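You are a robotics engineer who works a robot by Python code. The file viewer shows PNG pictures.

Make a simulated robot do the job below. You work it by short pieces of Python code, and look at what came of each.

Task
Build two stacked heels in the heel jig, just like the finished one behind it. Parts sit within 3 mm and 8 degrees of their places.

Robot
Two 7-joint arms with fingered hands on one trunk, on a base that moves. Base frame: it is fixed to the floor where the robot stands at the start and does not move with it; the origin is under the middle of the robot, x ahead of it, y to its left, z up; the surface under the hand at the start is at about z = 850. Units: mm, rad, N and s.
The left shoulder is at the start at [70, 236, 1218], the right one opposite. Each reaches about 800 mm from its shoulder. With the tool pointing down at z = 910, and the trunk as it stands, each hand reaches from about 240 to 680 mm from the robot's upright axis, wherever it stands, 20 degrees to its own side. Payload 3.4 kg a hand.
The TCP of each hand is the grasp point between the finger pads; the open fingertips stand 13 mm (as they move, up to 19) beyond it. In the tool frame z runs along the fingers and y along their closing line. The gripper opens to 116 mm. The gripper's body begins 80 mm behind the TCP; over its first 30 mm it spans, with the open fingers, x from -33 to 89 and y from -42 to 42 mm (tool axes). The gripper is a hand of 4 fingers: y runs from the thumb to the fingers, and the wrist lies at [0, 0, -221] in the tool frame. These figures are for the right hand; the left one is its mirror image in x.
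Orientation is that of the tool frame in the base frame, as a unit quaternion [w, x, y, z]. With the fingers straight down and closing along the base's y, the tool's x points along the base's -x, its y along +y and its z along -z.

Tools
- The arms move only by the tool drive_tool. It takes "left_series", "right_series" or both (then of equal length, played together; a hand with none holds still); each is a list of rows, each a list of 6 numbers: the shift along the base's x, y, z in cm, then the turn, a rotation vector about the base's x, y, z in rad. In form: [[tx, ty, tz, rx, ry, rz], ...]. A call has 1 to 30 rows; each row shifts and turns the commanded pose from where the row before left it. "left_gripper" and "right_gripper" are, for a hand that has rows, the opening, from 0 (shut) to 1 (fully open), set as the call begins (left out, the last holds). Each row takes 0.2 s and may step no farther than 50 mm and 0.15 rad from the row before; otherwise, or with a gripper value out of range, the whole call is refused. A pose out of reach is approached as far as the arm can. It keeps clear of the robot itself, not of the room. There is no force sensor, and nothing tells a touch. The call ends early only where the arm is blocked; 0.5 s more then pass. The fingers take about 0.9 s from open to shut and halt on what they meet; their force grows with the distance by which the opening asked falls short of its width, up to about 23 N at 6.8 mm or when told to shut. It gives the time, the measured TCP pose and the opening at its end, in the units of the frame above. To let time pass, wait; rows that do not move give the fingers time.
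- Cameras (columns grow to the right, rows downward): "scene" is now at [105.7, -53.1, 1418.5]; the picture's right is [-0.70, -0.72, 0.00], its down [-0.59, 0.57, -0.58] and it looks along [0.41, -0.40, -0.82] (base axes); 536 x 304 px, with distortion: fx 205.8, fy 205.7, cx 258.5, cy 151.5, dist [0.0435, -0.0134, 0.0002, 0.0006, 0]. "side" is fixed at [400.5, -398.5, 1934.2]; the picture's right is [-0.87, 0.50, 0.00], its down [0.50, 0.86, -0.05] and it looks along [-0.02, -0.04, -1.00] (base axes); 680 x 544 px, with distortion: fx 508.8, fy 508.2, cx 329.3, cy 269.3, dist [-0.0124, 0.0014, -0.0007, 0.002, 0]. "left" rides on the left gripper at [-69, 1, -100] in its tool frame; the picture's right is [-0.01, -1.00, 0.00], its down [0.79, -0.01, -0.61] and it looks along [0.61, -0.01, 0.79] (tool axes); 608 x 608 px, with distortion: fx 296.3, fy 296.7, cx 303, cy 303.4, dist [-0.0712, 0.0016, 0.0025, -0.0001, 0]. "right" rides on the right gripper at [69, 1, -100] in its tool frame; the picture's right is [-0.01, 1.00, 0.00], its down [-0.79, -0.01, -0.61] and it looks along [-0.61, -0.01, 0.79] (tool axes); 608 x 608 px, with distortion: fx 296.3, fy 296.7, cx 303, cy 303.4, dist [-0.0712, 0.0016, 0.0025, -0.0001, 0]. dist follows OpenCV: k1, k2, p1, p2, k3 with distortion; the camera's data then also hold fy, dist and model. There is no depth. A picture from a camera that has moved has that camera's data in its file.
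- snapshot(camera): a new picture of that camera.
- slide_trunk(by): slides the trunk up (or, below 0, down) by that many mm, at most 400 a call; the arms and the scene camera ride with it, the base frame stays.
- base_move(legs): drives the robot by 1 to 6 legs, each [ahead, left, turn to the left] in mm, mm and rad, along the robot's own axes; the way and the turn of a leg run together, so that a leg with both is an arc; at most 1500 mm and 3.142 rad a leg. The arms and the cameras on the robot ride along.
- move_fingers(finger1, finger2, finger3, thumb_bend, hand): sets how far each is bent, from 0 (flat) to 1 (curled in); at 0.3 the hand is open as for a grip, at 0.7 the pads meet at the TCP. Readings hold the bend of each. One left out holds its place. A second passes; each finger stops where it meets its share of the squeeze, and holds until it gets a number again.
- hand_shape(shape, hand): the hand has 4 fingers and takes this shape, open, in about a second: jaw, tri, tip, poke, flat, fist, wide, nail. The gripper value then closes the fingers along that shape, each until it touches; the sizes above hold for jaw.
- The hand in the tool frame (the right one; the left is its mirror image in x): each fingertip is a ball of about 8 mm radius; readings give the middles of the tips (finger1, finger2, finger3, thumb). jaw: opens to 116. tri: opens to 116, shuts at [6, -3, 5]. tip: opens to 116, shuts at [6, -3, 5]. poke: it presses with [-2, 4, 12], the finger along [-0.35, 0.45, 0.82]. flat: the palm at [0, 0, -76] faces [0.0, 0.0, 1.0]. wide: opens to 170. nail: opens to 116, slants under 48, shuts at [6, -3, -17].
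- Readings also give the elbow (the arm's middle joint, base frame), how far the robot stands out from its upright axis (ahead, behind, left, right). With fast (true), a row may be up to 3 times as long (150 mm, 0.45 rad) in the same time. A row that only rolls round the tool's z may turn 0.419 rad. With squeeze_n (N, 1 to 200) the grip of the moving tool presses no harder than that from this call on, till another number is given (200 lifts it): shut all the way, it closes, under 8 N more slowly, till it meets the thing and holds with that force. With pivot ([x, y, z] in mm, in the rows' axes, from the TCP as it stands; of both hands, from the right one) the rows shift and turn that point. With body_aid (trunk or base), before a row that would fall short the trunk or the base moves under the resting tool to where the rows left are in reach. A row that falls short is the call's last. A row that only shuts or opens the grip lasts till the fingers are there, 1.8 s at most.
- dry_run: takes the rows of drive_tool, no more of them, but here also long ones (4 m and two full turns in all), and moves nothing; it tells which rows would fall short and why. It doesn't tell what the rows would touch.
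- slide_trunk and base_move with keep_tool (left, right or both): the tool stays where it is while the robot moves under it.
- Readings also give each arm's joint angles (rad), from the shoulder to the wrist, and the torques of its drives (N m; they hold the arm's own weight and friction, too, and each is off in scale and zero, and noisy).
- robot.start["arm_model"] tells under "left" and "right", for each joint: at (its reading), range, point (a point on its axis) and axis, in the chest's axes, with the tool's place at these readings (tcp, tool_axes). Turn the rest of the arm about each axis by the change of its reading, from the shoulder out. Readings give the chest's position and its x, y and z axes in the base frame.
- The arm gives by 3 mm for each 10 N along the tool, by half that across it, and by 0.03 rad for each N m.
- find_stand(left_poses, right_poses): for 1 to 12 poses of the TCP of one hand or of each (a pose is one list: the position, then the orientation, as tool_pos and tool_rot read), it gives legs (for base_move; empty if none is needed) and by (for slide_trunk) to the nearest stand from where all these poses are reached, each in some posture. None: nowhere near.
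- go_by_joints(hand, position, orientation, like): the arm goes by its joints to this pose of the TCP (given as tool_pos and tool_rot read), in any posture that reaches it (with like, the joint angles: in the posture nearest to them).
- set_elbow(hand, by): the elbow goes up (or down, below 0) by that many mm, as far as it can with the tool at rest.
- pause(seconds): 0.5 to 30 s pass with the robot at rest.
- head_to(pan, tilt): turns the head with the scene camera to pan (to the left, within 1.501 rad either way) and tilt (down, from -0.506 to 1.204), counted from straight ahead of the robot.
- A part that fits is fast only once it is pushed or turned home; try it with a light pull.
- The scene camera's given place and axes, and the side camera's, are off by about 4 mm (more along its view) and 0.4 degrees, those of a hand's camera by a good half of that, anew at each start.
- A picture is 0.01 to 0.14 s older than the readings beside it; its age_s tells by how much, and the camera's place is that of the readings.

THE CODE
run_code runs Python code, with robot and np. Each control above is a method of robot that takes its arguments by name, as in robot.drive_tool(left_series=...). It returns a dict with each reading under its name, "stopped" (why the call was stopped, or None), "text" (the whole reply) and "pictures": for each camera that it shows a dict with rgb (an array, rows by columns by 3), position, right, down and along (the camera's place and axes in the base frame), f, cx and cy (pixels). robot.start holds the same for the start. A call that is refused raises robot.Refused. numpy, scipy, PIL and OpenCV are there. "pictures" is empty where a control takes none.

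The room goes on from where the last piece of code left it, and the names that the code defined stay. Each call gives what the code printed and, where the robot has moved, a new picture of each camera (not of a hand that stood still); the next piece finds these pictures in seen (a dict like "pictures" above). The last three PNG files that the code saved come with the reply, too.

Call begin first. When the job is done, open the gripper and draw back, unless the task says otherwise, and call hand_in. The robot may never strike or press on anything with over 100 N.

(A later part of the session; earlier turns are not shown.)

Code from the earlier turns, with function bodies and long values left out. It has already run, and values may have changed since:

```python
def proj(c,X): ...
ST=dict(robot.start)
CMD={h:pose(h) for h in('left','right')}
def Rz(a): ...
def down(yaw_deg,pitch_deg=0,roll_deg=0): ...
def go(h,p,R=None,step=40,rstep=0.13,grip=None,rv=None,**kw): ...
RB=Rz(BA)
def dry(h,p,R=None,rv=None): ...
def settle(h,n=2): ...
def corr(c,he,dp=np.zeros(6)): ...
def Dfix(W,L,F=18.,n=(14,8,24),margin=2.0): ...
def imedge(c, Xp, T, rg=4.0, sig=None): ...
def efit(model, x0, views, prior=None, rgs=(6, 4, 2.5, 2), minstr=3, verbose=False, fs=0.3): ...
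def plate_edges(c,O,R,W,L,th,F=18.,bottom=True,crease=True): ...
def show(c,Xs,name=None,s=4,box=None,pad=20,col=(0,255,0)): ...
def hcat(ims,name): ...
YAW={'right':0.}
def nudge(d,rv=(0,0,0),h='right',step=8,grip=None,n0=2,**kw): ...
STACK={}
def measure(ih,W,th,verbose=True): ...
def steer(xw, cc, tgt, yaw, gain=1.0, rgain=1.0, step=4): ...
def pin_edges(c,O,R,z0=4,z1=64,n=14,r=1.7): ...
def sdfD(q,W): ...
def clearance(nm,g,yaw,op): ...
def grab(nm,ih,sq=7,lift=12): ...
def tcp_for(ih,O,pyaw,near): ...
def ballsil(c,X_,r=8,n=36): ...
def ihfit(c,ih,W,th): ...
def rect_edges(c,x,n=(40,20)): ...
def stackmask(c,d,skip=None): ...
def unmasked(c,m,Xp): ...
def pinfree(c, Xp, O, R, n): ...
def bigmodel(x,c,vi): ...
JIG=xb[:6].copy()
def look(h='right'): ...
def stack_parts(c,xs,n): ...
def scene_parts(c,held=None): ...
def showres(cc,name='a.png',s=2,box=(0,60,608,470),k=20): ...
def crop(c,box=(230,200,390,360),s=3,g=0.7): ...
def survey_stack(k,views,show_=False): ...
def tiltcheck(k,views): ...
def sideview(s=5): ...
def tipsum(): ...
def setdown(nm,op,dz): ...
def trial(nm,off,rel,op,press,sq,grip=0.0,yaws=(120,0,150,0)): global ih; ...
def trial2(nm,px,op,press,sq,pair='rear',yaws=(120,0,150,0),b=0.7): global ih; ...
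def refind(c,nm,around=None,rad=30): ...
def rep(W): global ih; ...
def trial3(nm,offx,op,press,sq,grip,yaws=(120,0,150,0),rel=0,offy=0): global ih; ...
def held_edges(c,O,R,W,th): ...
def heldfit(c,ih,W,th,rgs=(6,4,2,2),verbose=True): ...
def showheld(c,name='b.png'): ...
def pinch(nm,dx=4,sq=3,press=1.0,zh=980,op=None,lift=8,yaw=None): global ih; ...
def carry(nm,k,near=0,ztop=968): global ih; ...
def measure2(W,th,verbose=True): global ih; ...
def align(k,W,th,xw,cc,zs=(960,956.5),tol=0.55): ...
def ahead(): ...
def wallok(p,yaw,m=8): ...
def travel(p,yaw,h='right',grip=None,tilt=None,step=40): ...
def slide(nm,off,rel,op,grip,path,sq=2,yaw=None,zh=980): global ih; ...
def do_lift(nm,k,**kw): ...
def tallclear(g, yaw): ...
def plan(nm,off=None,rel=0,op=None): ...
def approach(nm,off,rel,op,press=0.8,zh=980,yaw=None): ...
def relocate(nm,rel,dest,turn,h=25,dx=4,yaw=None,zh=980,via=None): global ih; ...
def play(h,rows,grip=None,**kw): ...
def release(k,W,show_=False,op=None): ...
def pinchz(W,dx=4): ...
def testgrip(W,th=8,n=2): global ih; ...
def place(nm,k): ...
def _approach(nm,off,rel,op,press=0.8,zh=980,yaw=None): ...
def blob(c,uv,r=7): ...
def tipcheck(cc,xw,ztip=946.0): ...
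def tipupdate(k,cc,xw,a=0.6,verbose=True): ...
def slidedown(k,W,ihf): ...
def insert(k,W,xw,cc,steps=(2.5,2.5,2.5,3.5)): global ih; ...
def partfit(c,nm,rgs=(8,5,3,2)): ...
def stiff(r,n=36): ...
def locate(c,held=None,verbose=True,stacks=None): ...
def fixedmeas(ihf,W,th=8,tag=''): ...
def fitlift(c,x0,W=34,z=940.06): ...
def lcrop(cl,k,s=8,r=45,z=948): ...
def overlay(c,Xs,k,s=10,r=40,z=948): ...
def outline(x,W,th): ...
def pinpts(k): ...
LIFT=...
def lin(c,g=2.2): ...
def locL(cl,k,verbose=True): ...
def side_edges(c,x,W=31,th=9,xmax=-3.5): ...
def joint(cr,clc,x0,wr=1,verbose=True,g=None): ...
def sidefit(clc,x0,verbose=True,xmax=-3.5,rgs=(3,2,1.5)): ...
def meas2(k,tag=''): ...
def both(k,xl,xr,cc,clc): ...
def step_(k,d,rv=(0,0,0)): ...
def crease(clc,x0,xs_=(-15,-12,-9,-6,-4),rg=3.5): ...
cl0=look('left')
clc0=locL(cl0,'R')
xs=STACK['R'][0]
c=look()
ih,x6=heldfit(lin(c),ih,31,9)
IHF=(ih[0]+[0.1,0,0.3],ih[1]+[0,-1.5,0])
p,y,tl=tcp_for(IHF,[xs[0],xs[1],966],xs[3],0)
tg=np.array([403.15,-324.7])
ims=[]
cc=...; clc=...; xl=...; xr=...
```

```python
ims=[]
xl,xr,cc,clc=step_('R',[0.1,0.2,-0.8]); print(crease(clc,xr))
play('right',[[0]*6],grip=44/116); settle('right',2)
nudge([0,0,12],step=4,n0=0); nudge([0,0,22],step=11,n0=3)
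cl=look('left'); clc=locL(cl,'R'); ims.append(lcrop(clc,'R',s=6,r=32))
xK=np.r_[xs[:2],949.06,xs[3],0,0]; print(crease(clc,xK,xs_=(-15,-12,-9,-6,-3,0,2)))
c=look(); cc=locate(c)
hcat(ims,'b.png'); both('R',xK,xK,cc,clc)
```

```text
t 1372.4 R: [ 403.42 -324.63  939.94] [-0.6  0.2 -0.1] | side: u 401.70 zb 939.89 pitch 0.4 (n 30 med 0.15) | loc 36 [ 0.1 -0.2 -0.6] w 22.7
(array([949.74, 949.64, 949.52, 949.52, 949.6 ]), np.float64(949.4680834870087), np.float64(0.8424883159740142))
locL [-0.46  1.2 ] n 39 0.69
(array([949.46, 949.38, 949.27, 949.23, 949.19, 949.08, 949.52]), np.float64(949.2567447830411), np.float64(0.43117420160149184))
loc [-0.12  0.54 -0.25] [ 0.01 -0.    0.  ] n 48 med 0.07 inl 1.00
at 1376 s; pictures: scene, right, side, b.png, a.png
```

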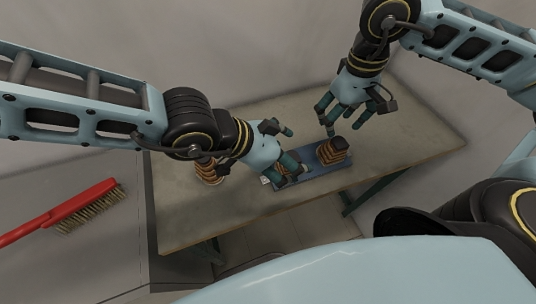

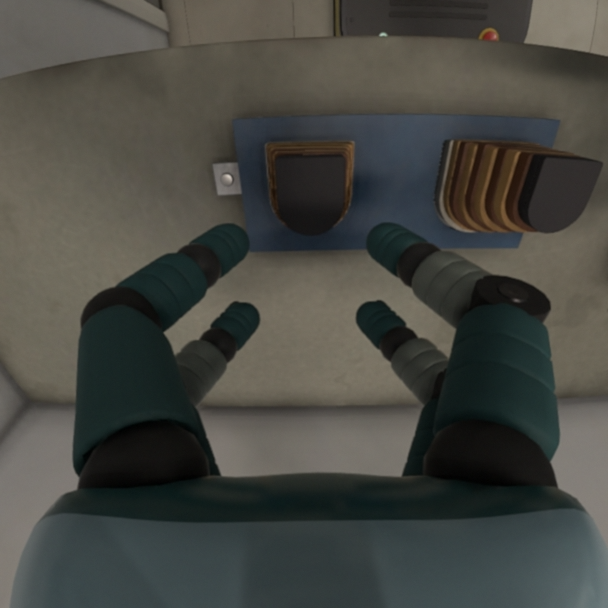

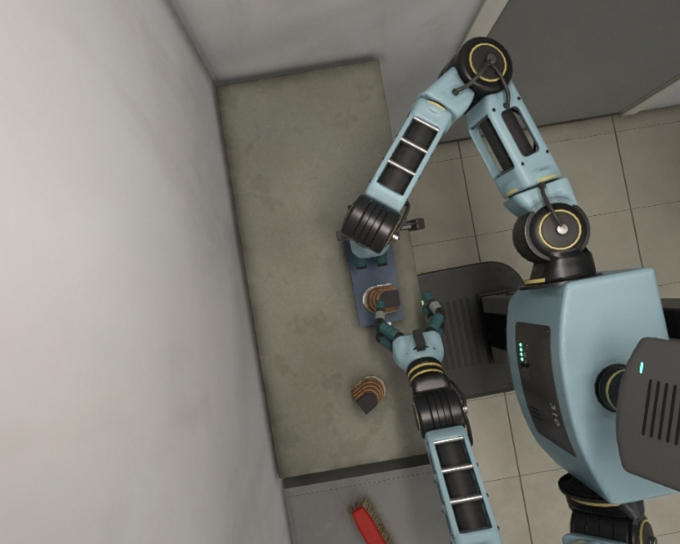

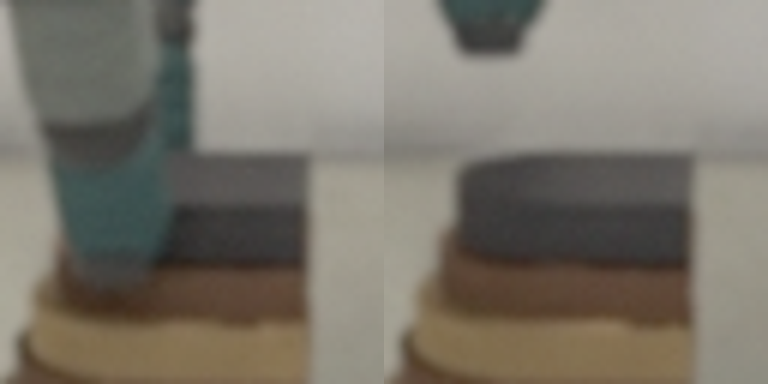

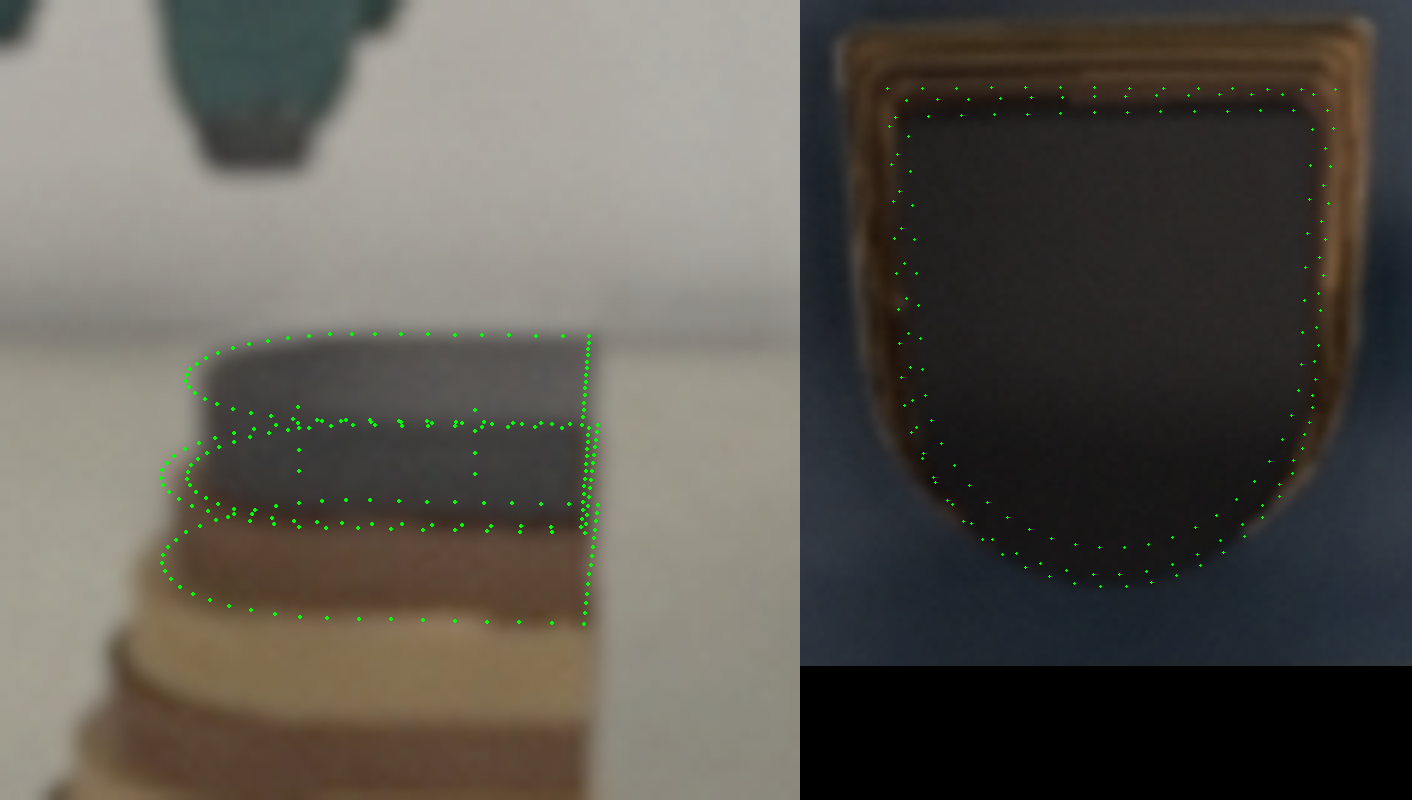

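```python
def press(k,over=4.5):
    xs=STACK[k][0]; ims=[]
    travel([xs[0]+19,xs[1],985],0,step=20); play('right',[[0]*6],grip=0.0,squeeze_n=20); settle('right',3); print(tipsum())
    travel([xs[0]+19,xs[1],967],0,step=6); settle('right',3); c=look(); cc=locate(c,verbose=False); e0=cc['tool'][0]-CMD['right'][0]; print('tcp',cc['tool'][0])
    nudge(np.r_[0.7*(np.r_[xs[0]+19,xs[1]]-cc['tool'][0][:2]),0])
    z0=c['tool'][0][2]-CMD['right'][0][2]
    for d in(3,2,2,2,1.5):
        nudge([0,0,-d],step=1,n0=3); c=look(); cl=look('left'); clc=locL(cl,k,False); ims.append(lcrop(clc,k,s=5,r=32))
        lag=c['tool'][0][2]-CMD['right'][0][2]-z0
        print('cmd z %.1f meas z %.1f lag %.1f'%(CMD['right'][0][2],c['tool'][0][2],lag),tipsum(),crease(clc,np.r_[xs[:2],949.06,xs[3],0,0],xs_=(-16,-14,-12))[0])
        if lag>over: break
    nudge([0,0,12],step=3,n0=0); nudge([0,0,985-CMD['right'][0][2]],step=10,n0=3)
    cl=look('left'); clc=locL(cl,k); ims.append(lcrop(clc,k,s=5,r=32)); print(crease(clc,np.r_[xs[:2],949.06,xs[3],0,0],xs_=(-15,-12,-9,-6,-3,0,2)))
    hcat(ims,'b.png')
press('R')
```

```text
w 0.0 front -7.2 rear -6.2 z [4.9 4.1 3.5 3.7]
tcp [ 422.98 -324.18  968.98]
cmd z 964.0 meas z 965.6 lag -0.2 w 0.0 front -7.2 rear -6.2 z [4.9 4.1 3.5 3.7] [949.77 949.61 949.34]
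cmd z 962.0 meas z 963.6 lag -0.3 w 0.0 front -7.2 rear -6.2 z [4.9 4.1 3.5 3.7] [949.96 949.4  948.5 ]
cmd z 960.0 meas z 962.5 lag 0.6 w 0.0 front -7.2 rear -6.2 z [4.9 4.1 3.5 3.7] [949.53 949.55 946.22]
cmd z 958.0 meas z 960.6 lag 0.8 w 0.0 front -7.3 rear -6.2 z [4.3 4.1 3.5 3.7] [949.09 949.45 946.7 ]
cmd z 956.5 meas z 960.9 lag 2.6 w 0.0 front -7.3 rear -6.2 z [4.3 4.1 3.5 3.7] [950.63 950.45 949.63]
locL [-0.24  1.41] n 39 0.79
(array([950.18, 950.63, 949.98, 950.06, 950.46, 950.28, 950.44]), np.float64(950.3306663979506), np.float64(-0.36579399069543483))
at 1391 s; pictures: scene, right, side, b.png
```

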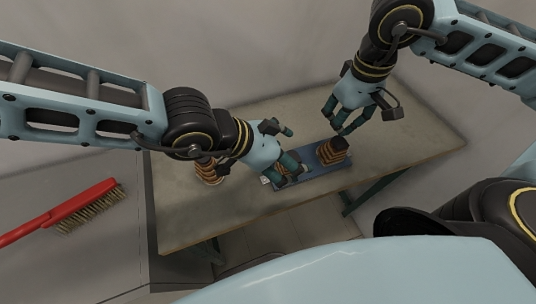

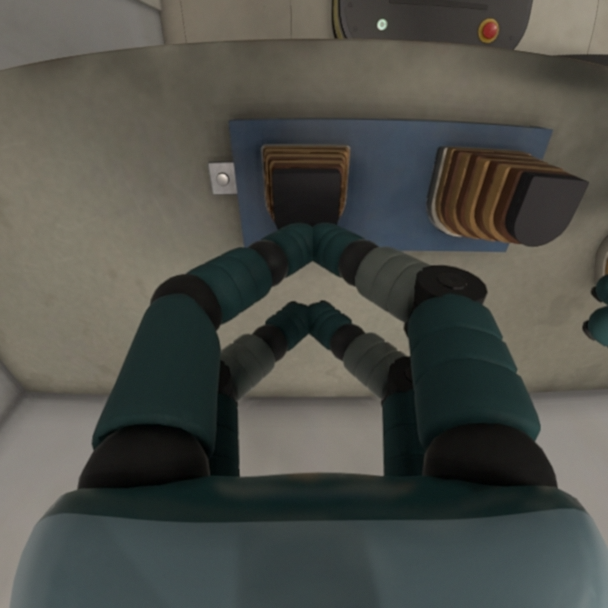

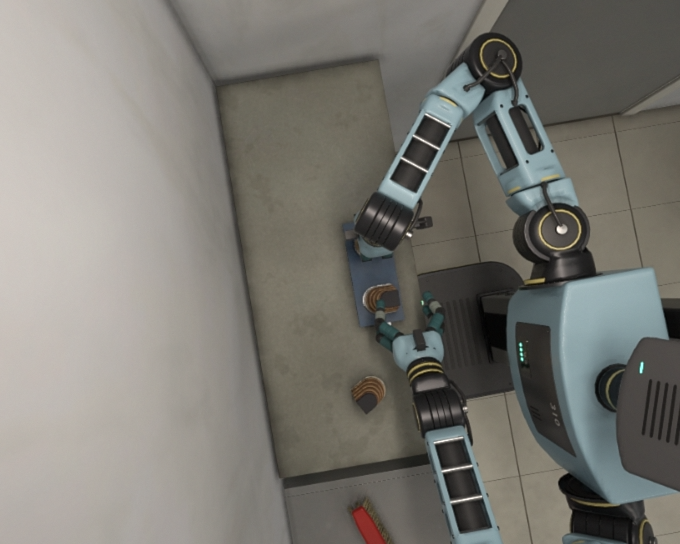

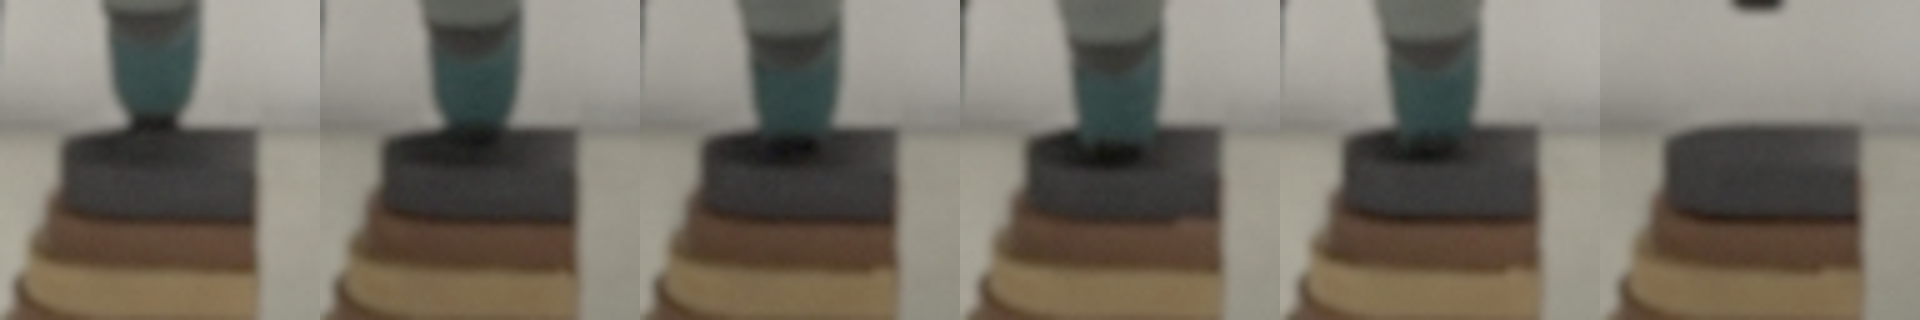

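```python
def press(k,over=5.5):
    xs=STACK[k][0]; ims=[]
    travel([xs[0]+19,xs[1],985],0,step=20); settle('right',3)
    cl=look('left'); clc=locL(cl,k); ims.append(lcrop(clc,k,s=5,r=32))
    travel([xs[0]+19,xs[1],966],0,step=6); settle('right',3); c=look(); cc=locate(c,verbose=False); print('tcp',cc['tool'][0])
    nudge(np.r_[0.7*(np.r_[xs[0]+20,xs[1]]-cc['tool'][0][:2]),0])
    z0=c['tool'][0][2]-CMD['right'][0][2]
    for d in(4,3,2,2,1.5,1.5):
        nudge([0,0,-d],step=1,n0=3); c=look(); lag=c['tool'][0][2]-CMD['right'][0][2]-z0
        print('cmd z %.1f meas z %.1f lag %.1f'%(CMD['right'][0][2],c['tool'][0][2],lag),c['tool'][0][:2],tipsum())
        if lag>over or ST['stopped']: break
    cl=look('left'); clc=locL(cl,k,False); ims.append(lcrop(clc,k,s=5,r=32))
    nudge([0,0,15],step=2.5,n0=0); nudge([0,0,985-CMD['right'][0][2]],step=10,n0=3)
    cl=look('left'); clc=locL(cl,k); ims.append(lcrop(clc,k,s=5,r=32)); print(crease(clc,np.r_[xs[:2],949.06,xs[3],0,0],xs_=(-15,-12,-9,-6,-3,0,2)))
    return ims
imR=press('R')
go('left',[385.5,-185,1005],down(90,45),step=10); go('left',[385,-80,1005],down(90,45),step=25); go('left',[385,-80,962],down(90,45),step=12); settle('left',3)
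imL=press('L')
hcat(imR+imL,'b.png')
```

```text
locL [-0.2   1.39] n 39 0.79
tcp [ 423.08 -324.83  967.58]
cmd z 962.0 meas z 963.4 lag 0.2 [ 422.69 -323.9 ] w 0.0 front -7.3 rear -6.2 z [4.3 4.1 3.5 3.7]
cmd z 959.0 meas z 961.1 lag 0.9 [ 422.54 -323.73] w 0.0 front -7.3 rear -6.2 z [4.3 4.1 3.5 3.7]
cmd z 957.0 meas z 960.9 lag 2.6 [ 422.54 -323.8 ] w 0.0 front -7.3 rear -6.2 z [4.3 4.1 3.5 3.7]
cmd z 955.0 meas z 961.3 lag 5.0 [ 422.72 -322.87] w 0.0 front -7.3 rear -6.2 z [4.3 4.1 3.5 3.7]
cmd z 953.5 meas z 961.1 lag 6.4 [ 422.7  -322.71] w 0.0 front -7.3 rear -6.2 z [4.3 4.1 3.5 3.7]
locL [-1.16  0.65] n 39 0.79
(array([950.23, 950.35, 950.16, 950.55, 950.07, 949.63, 950.73]), np.float64(950.2309413272209), np.float64(0.1502377913761953))
locL [0.57 1.13] n 39 0.46
tcp [ 421.49 -203.31  967.93]
cmd z 962.0 meas z 964.2 lag 0.2 [ 423.34 -203.16] w 0.0 front -7.3 rear -6.2 z [4.3 4.1 3.5 3.7]
cmd z 959.0 meas z 961.2 lag 0.2 [ 423.72 -202.7 ] w 0.0 front -7.3 rear -6.2 z [4.3 4.1 3.5 3.7]
cmd z 957.0 meas z 960.5 lag 1.5 [ 423.84 -203.39] w 0.0 front -7.3 rear -6.2 z [4.3 4.1 3.5 3.7]
cmd z 955.0 meas z 960.9 lag 3.9 [ 423.88 -202.87] w 0.0 front -7.3 rear -6.2 z [4.3 4.1 3.5 3.7]
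cmd z 953.5 meas z 960.2 lag 4.7 [ 424.14 -203.25] w 0.0 front -7.3 rear -6.2 z [4.3 4.1 3.5 3.7]
cmd z 952.0 meas z 960.2 lag 6.2 [ 424.16 -203.38] w 0.0 front -7.3 rear -6.2 z [4.3 4.1 3.5 3.7]
locL [-0.12  0.64] n 39 0.77
(array([950.24, 950.26, 950.16, 949.67, 949.81, 949.88, 949.81]), np.float64(949.7923072377221), np.float64(1.7227886683384261))
at 1423 s; pictures: scene, right, left, side, b.png
```

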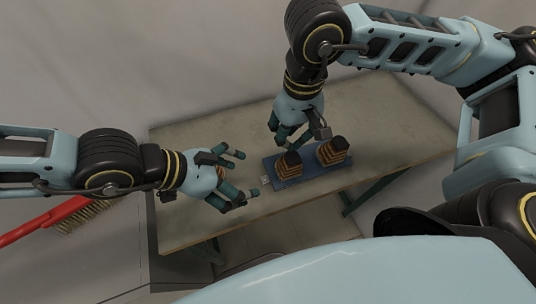

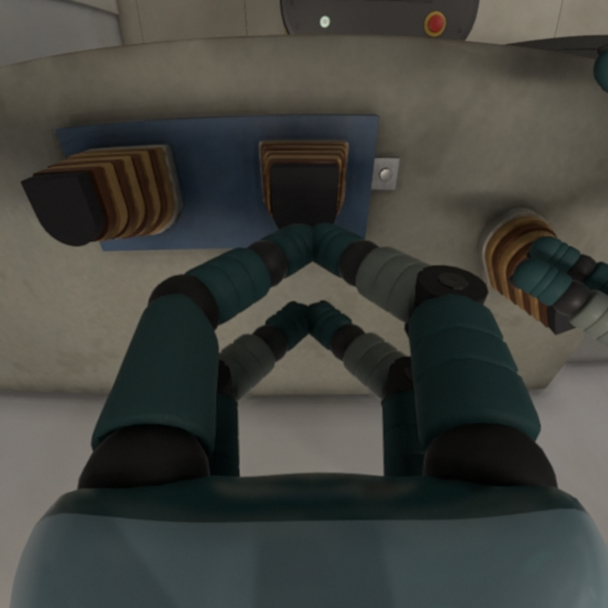

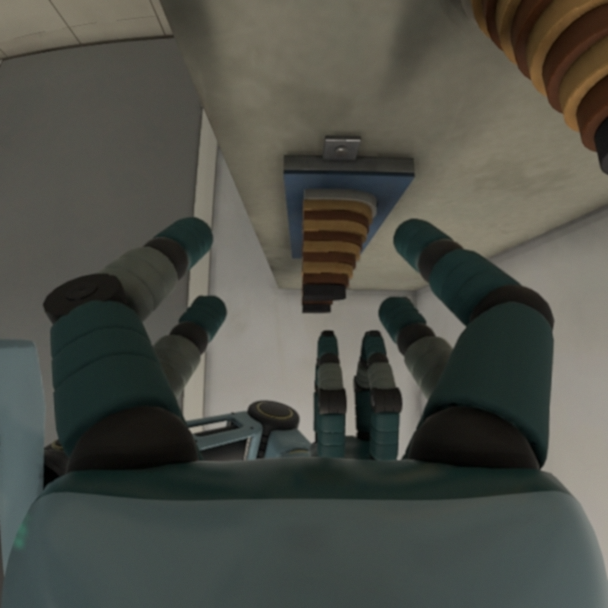

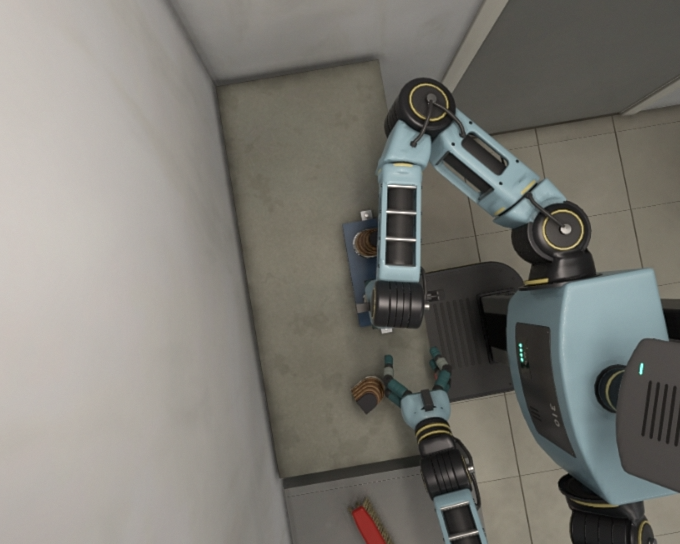

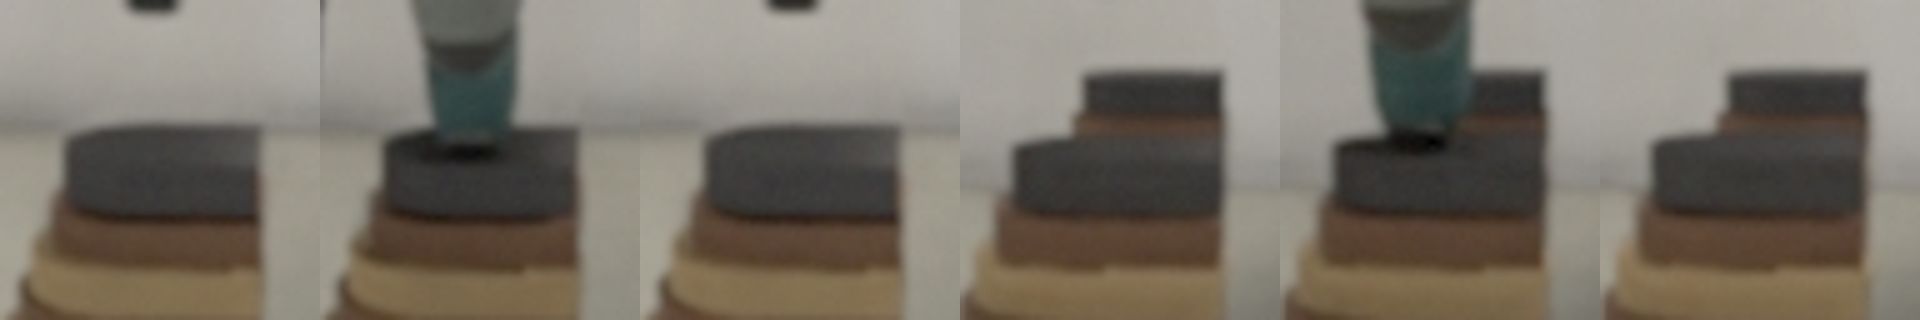

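```python
play('right',[[0]*6],grip=1.0,squeeze_n=200)
travel([422,-204,1010],0,step=20)
travel([420,-420,1020],90,step=35)
print(dry('right',[400,-400,960],down(90,-45)), dry('right',[400,-400,960],down(90,45)))
print(np.round(down(90,45),2),np.round(down(90,-45),2), np.round(down(90),2))
```

```text
every row is in reach
right fingertips at the last pose, as now bent (base frame): [[172.0, -500.0, 946.0], [181.0, -475.0, 972.0], [305.0, -521.0, 973.0], [295.0, -546.0, 946.0]] every row is in reach
right fingertips at the last pose, as now bent (base frame): [[169.0, -507.0, 972.0], [178.0, -482.0, 945.0], [302.0, -528.0, 946.0], [293.0, -553.0, 973.0]]
[[-0.   -1.   -0.  ]
 [-0.71  0.   -0.71]
 [ 0.71  0.   -0.71]] [[-0.   -1.    0.  ]
 [-0.71  0.    0.71]
 [-0.71  0.   -0.71]] [[-0. -1.  0.]
 [-1.  0.  0.]
 [ 0.  0. -1.]]
at 1429 s; pictures: scene, right, side
```

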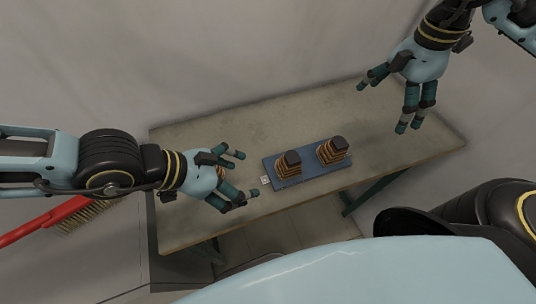

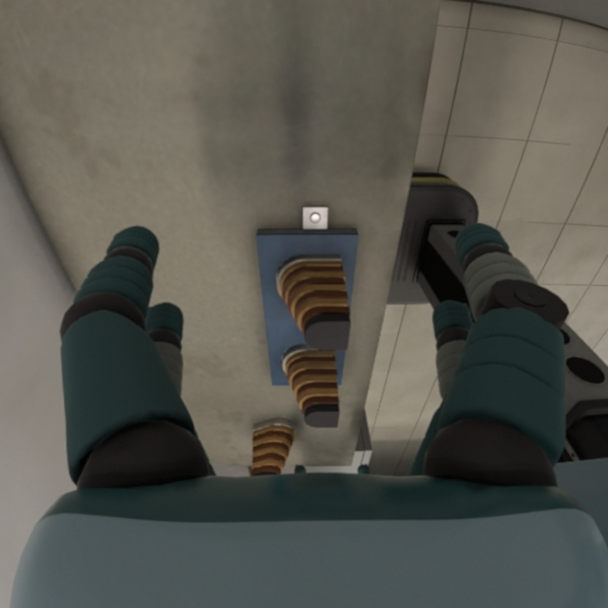

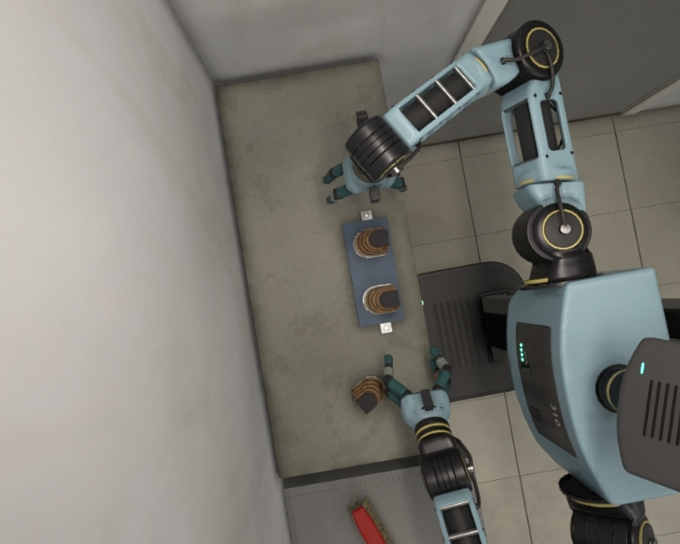

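```python
el=lambda h:(RB.T@np.array(ST[h+'_elbow'])).round(0)
print(el('right'))
go('right',[405,-370,1020],down(90,-22),step=20); print(el('right'))
go('right',[405,-365,1000],down(90,-45),step=20); print(el('right'))
go('right',[405,-370,960],down(90,-45),step=15); print(el('right'))
go('right',[405,-370,925],down(90,-45),step=12); settle('right',3); print(el('right'))
go('left',[385,-120,962],down(90,45),step=15,grip=0.9); go('left',[385,-160,962],down(90,45),step=15); go('left',[390,-160,928],down(90,45),step=10); settle('left',3)
cR=look(); cL=look('left'); print(cR['position'],cL['position'])
def big(c,k,s=7,r=60,z=925):
    uv=proj(c,np.r_[STACK[k][0][:2]+[8,0],z]).astype(int); return crop(c,(uv[0]-r,uv[1]-2*r,uv[0]+r,uv[1]+r),s,0.5).rotate(180)
hcat([big(cR,'R',s=6,r=70),big(cL,'L',s=6,r=70)],'a.png')
```

```text
[ 155. -545. 1148.]
[ 120. -541. 1147.]
[ 100. -539. 1143.]
[  98. -535. 1144.]
[ 103. -537. 1139.]
[ 405.76 -488.04  950.39] [389.82 -39.2  950.97]
at 1438 s; pictures: scene, right, left, side, a.png
```

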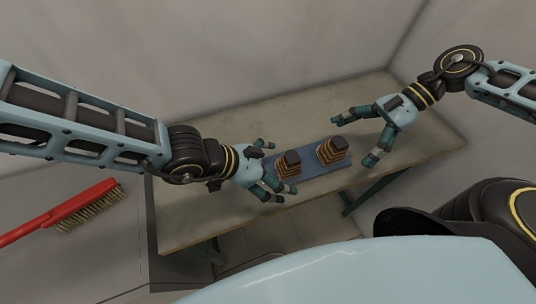

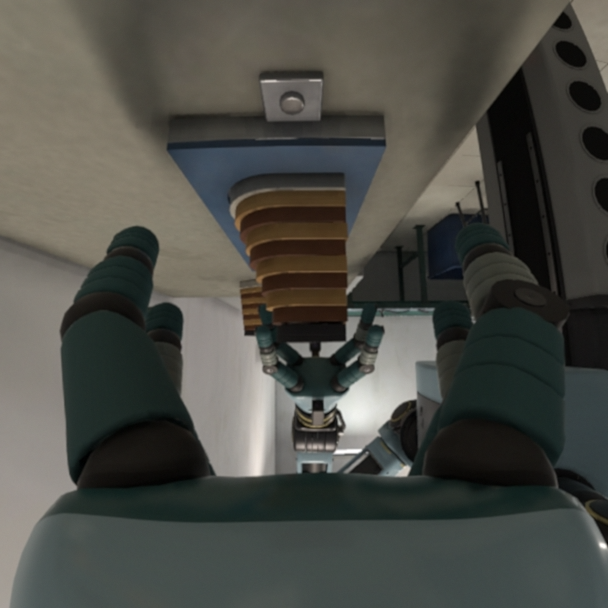

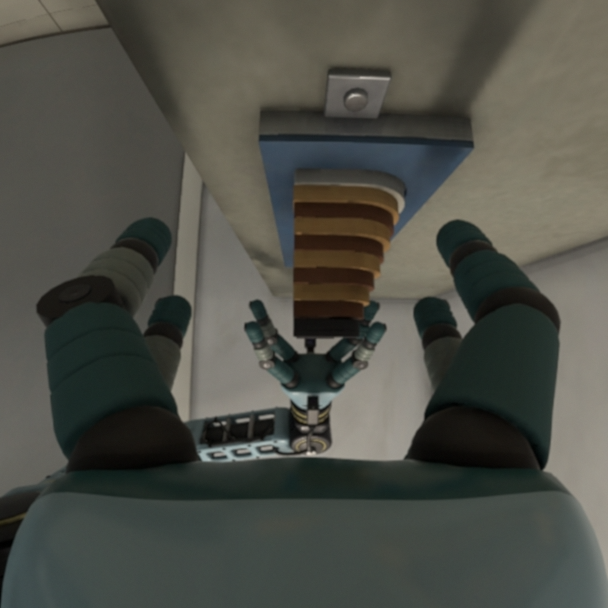

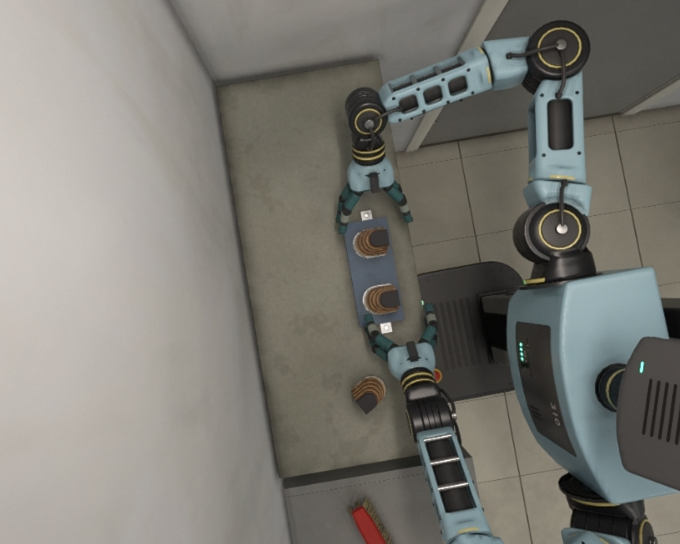

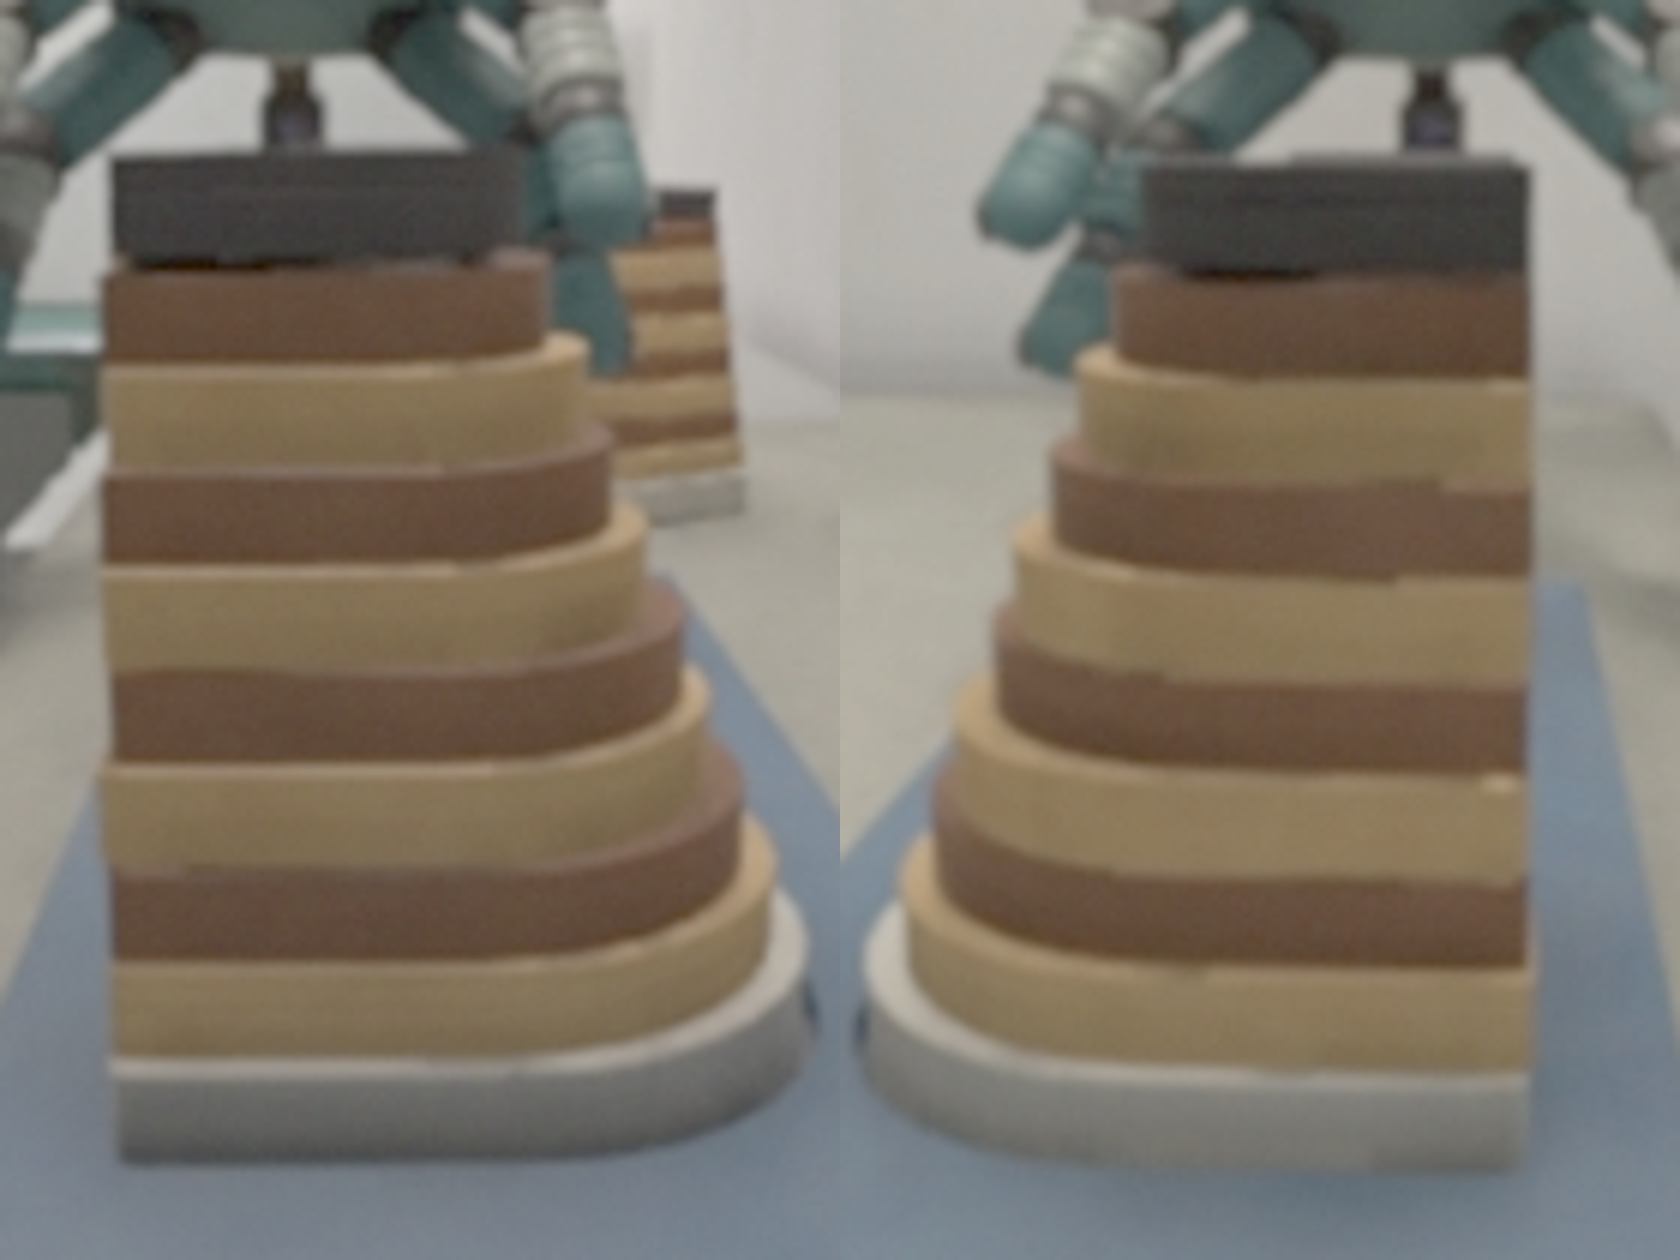

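```python
def heights(c,k,side):
    xs=STACK[k][0]; R=Rz(xs[3]); out=[]
    for i in range(1,11):
        W=58-3*min(i,9); z=876.06+8*(i-1) if i<10 else 949.06
        yy=side*W/2*(1 if i<10 or c['position'][2]<949 else -1)
        X=np.array([np.r_[xs[:2],z]+R@[a,yy,0] for a in np.linspace(-14,2,9)]); d=dict(c); d.pop('mask',None)
        p,n,m=imedge(d,X,np.tile(R[:,0],(9,1)),2.5); dz=(p-proj(c,X))[:,1]/(proj(c,X+[0,0,1])-proj(c,X))[:,1]
        out.append(z+np.median(dz))
    out=np.array(out); print(k,out.round(1),'steps',np.diff(out).round(1),'above plate top %.1f (nominal 73)'%(out[-1]-out[0]))
heights(cR,'R',-1); heights(cL,'L',1)
go('left',[390,-160,975],down(90,45),step=12); go('left',[375,-130,1040],down(90,45),step=20)
go('right',[405,-375,1000],down(90,-45),step=15); go('right',[410,-380,1030],down(90),step=20); YAW['right']=90
go('left',[390,100,1090],down(90,45),step=30); go('left',[425,300,1110],down(90),step=30,grip=1.0); print(el('left'))
travel([440,-264,1030],0,step=30); settle('right',3); cA=look()
travel([500,-120,1030],90,step=30); settle('right',3); cB=look()
for c_ in(cA,cB):
    cc=locate(c_)
    for nm,x0,z in(('L',STACK['L'][0][[0,1,3]],949.3),('R',STACK['R'][0][[0,1,3]],949.3),('S',[478.25,-14.52,-2.63],937.3)):
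        O=np.r_[x0[:2],z]; uv=proj(cc,O)
        if uv.min()<30 or uv[0]>580 or uv[1]>450: continue
        m=lambda x,c2,vi:(c2,)+plate_edges(c2,np.r_[x[:2],z],Rz(x[2]),31,36,9,bottom=False,crease=False)
        x,info=efit(m,x0,[cc],rgs=(3,2,1.5),minstr=2,prior=lambda x:(x-x0)/[3,3,0.2]*0.2); print(nm,'top',x[:2],'yaw %.1f'%np.degrees(x[2]),'moved',(x-x0)[:2],info['n'],'%.2f'%info['inl'])
hcat([crop(cA,(0,0,608,470),2,0.7)],'a.png'); hcat([crop(cB,(0,0,608,470),2,0.7)],'b.png')
```

```text
R [875.4 883.3 891.2 899.3 907.1 915.5 922.6 931.8 939.4 949.3] steps [7.9 7.9 8.1 7.8 8.4 7.2 9.1 7.6 9.9] above plate top 73.9 (nominal 73)
L [874.1 882.5 890.2 898.4 906.2 914.4 922.5 930.8 939.4 949.5] steps [ 8.4  7.7  8.2  7.8  8.2  8.1  8.4  8.5 10.1] above plate top 75.4 (nominal 73)
[ 202.  464. 1194.]
loc [0.19 0.32 0.09] [-0.02 -0.01  0.08] n 84 med 0.10 inl 0.96
L top [ 403.49 -204.08] yaw -1.4 moved [0.19 0.22] 26 0.92
R top [ 403.15 -324.55] yaw 0.0 moved [ 0.2 -0. ] 26 0.88
loc [ 0.29 -0.56  0.47] [ 0.   -0.03  0.05] n 58 med 0.07 inl 0.97
L top [ 403.18 -204.25] yaw -0.8 moved [-0.12  0.05] 26 0.96
S top [478.27 -14.56] yaw -150.6 moved [ 0.02 -0.04] 32 1.00
at 1458 s; pictures: scene, right, left, side, a.png, b.png
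```

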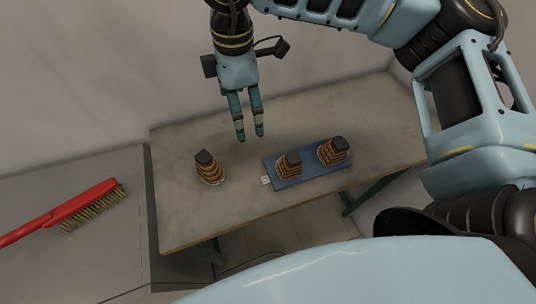

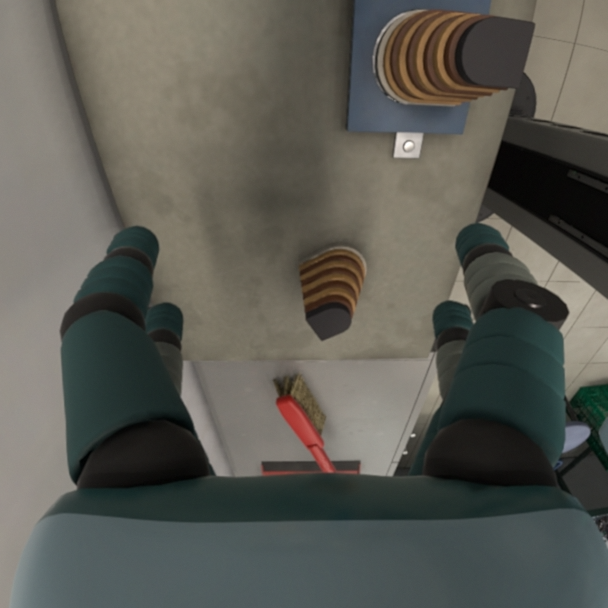

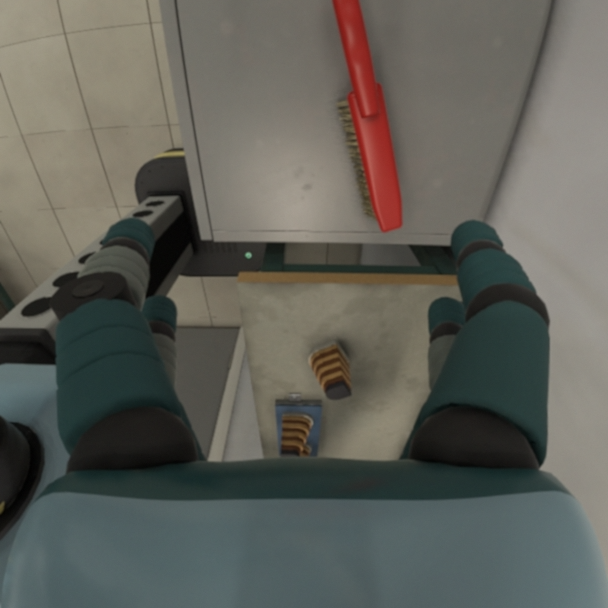

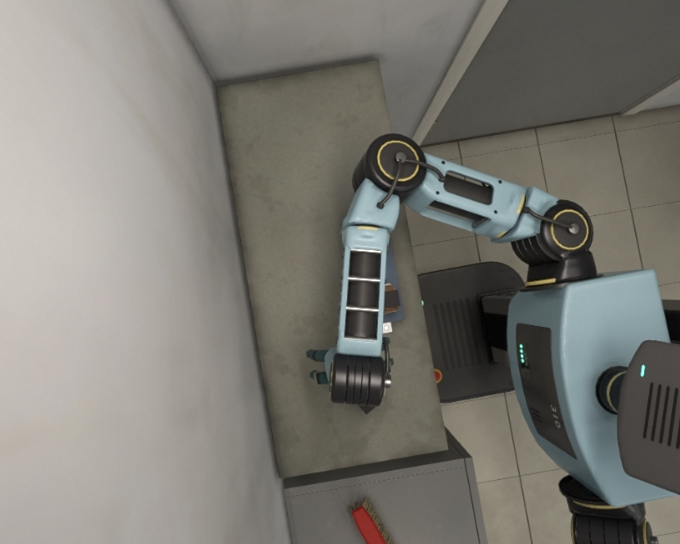

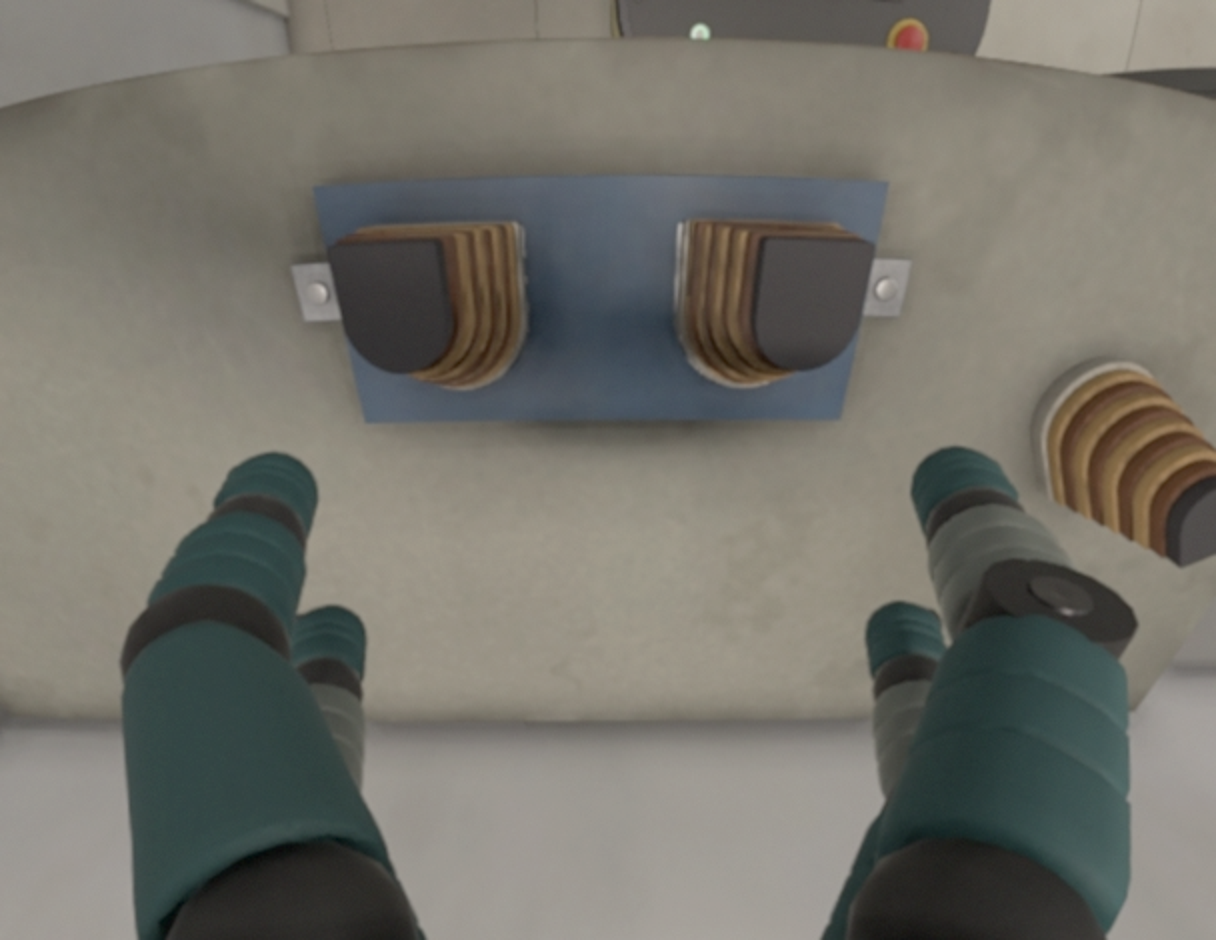

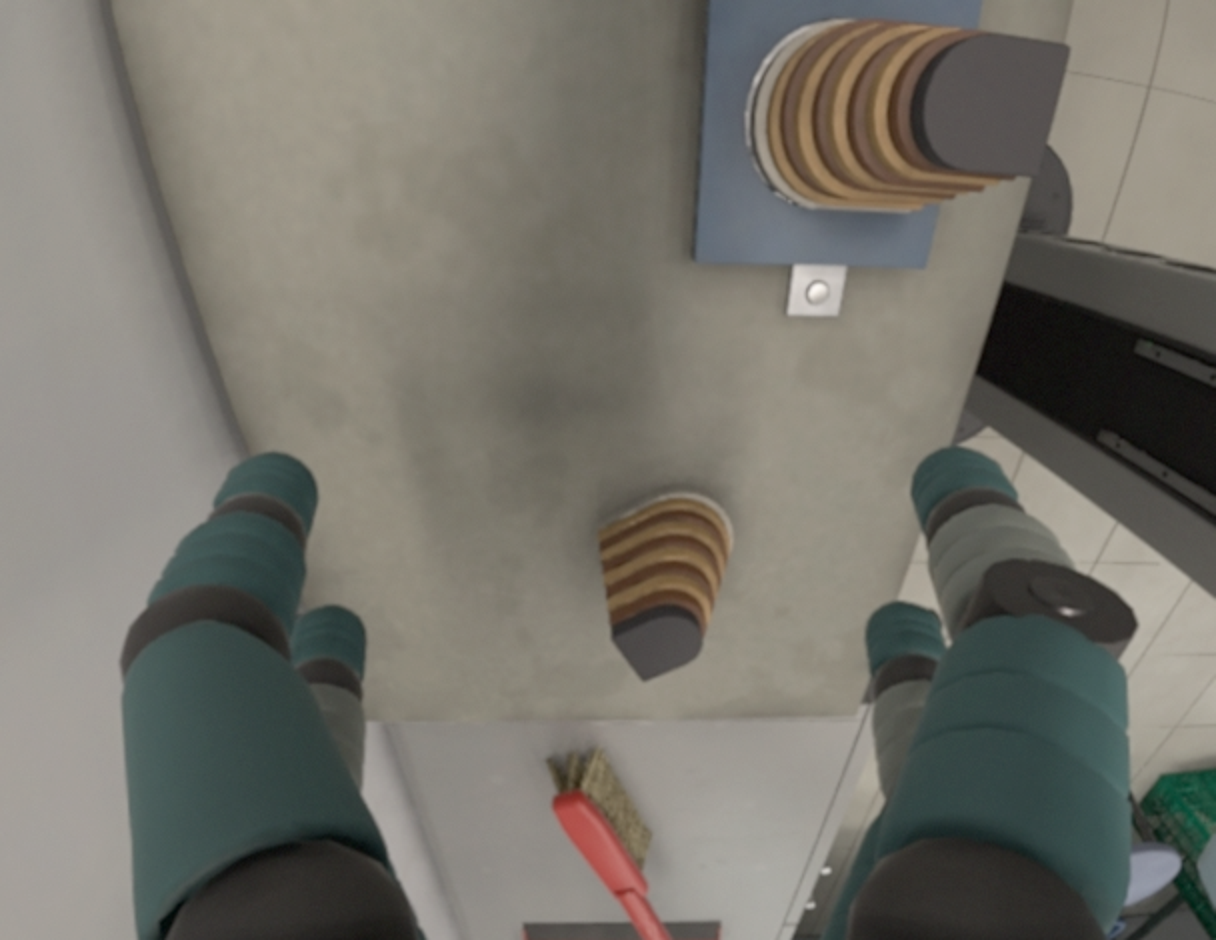

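```python
def reg(c,k,side):
    d=dict(c); d.pop('mask',None); u0,u1,v0,v1,z,a=JIG; cen=np.array([(u0+u1)/2,(v0+v1)/2,z]); R=Rz(a); hu,hv=(u1-u0)/2,(v1-v0)/2
    y=side*np.linspace(hv-4,hv-60,16); xx=np.linspace(-hu+4,hu-4,20)
    P_=np.r_[np.c_[-hu+0*y,y,0*y],np.c_[hu+0*y,y,0*y],np.c_[xx,side*hv+0*xx,0*xx]]; T=np.r_[np.tile([0,1.,0],(32,1)),np.tile([1.,0,0],(20,1))]
    zz=np.linspace(-3,-13,6); P_=np.r_[P_,np.c_[-hu+0*zz,side*hv+0*zz,zz],np.c_[hu+0*zz,side*hv+0*zz,zz]]; T=np.r_[T,np.tile([0,0,1.],(12,1))]
    X=cen+P_@R.T; T=T@R.T
    m=lambda x,c_,vi:(corr(d,np.zeros(6),x),X,T,np.ones(len(X),bool))
    x,info=efit(m,np.zeros(6),[d],prior=lambda x:np.r_[x[:3]/1.5,x[3:]/0.004]*0.3,rgs=(4,2.5,2),minstr=2); print('reg',x[:3],np.degrees(x[3:]).round(2),info['n'],'%.2f'%info['inl'])
    return m(x,None,0)[0]
cR2=reg(cR,'R',-1); cL2=reg(cL,'L',1)
heights(cR2,'R',-1); heights(cL2,'L',1)
def big2(c,k,side,s=6,r=70,z=925):
    xs=STACK[k][0]; uv=proj(c,np.r_[xs[:2]+[8,0],z]).astype(int); X=[]
    for i in range(10):
        W=58-3*i; P_,N_=Dfix(W,W+5,margin=0); P_=P_[N_[:,1]*side>0.3]
        X.append(np.r_[xs[:2],876.06+8*i if i<9 else 949.06]+P_@Rz(xs[3]).T)
    return show(c,np.concatenate(X),s=s,box=[uv[0]-r,uv[1]-2*r,uv[0]+r,uv[1]+r]).rotate(180)
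hcat([big2(cR2,'R',-1),big2(cL2,'L',1)],'a.png')
```

```text
reg [0.39 0.51 0.41] [-0.02  0.09  0.04] 64 1.00
reg [ 0.31 -1.84  1.  ] [ 0.01  0.05 -0.  ] 64 1.00
R [876.  883.9 891.7 899.9 907.6 916.  923.1 932.2 939.8 949.6] steps [7.9 7.8 8.2 7.7 8.3 7.2 9.1 7.6 9.8] above plate top 73.6 (nominal 73)
L [875.9 884.4 891.8 900.1 907.3 915.8 923.4 932.1 940.2 950.3] steps [ 8.5  7.4  8.3  7.2  8.5  7.6  8.7  8.2 10.1] above plate top 74.5 (nominal 73)
at 1458 s; pictures: a.png
```

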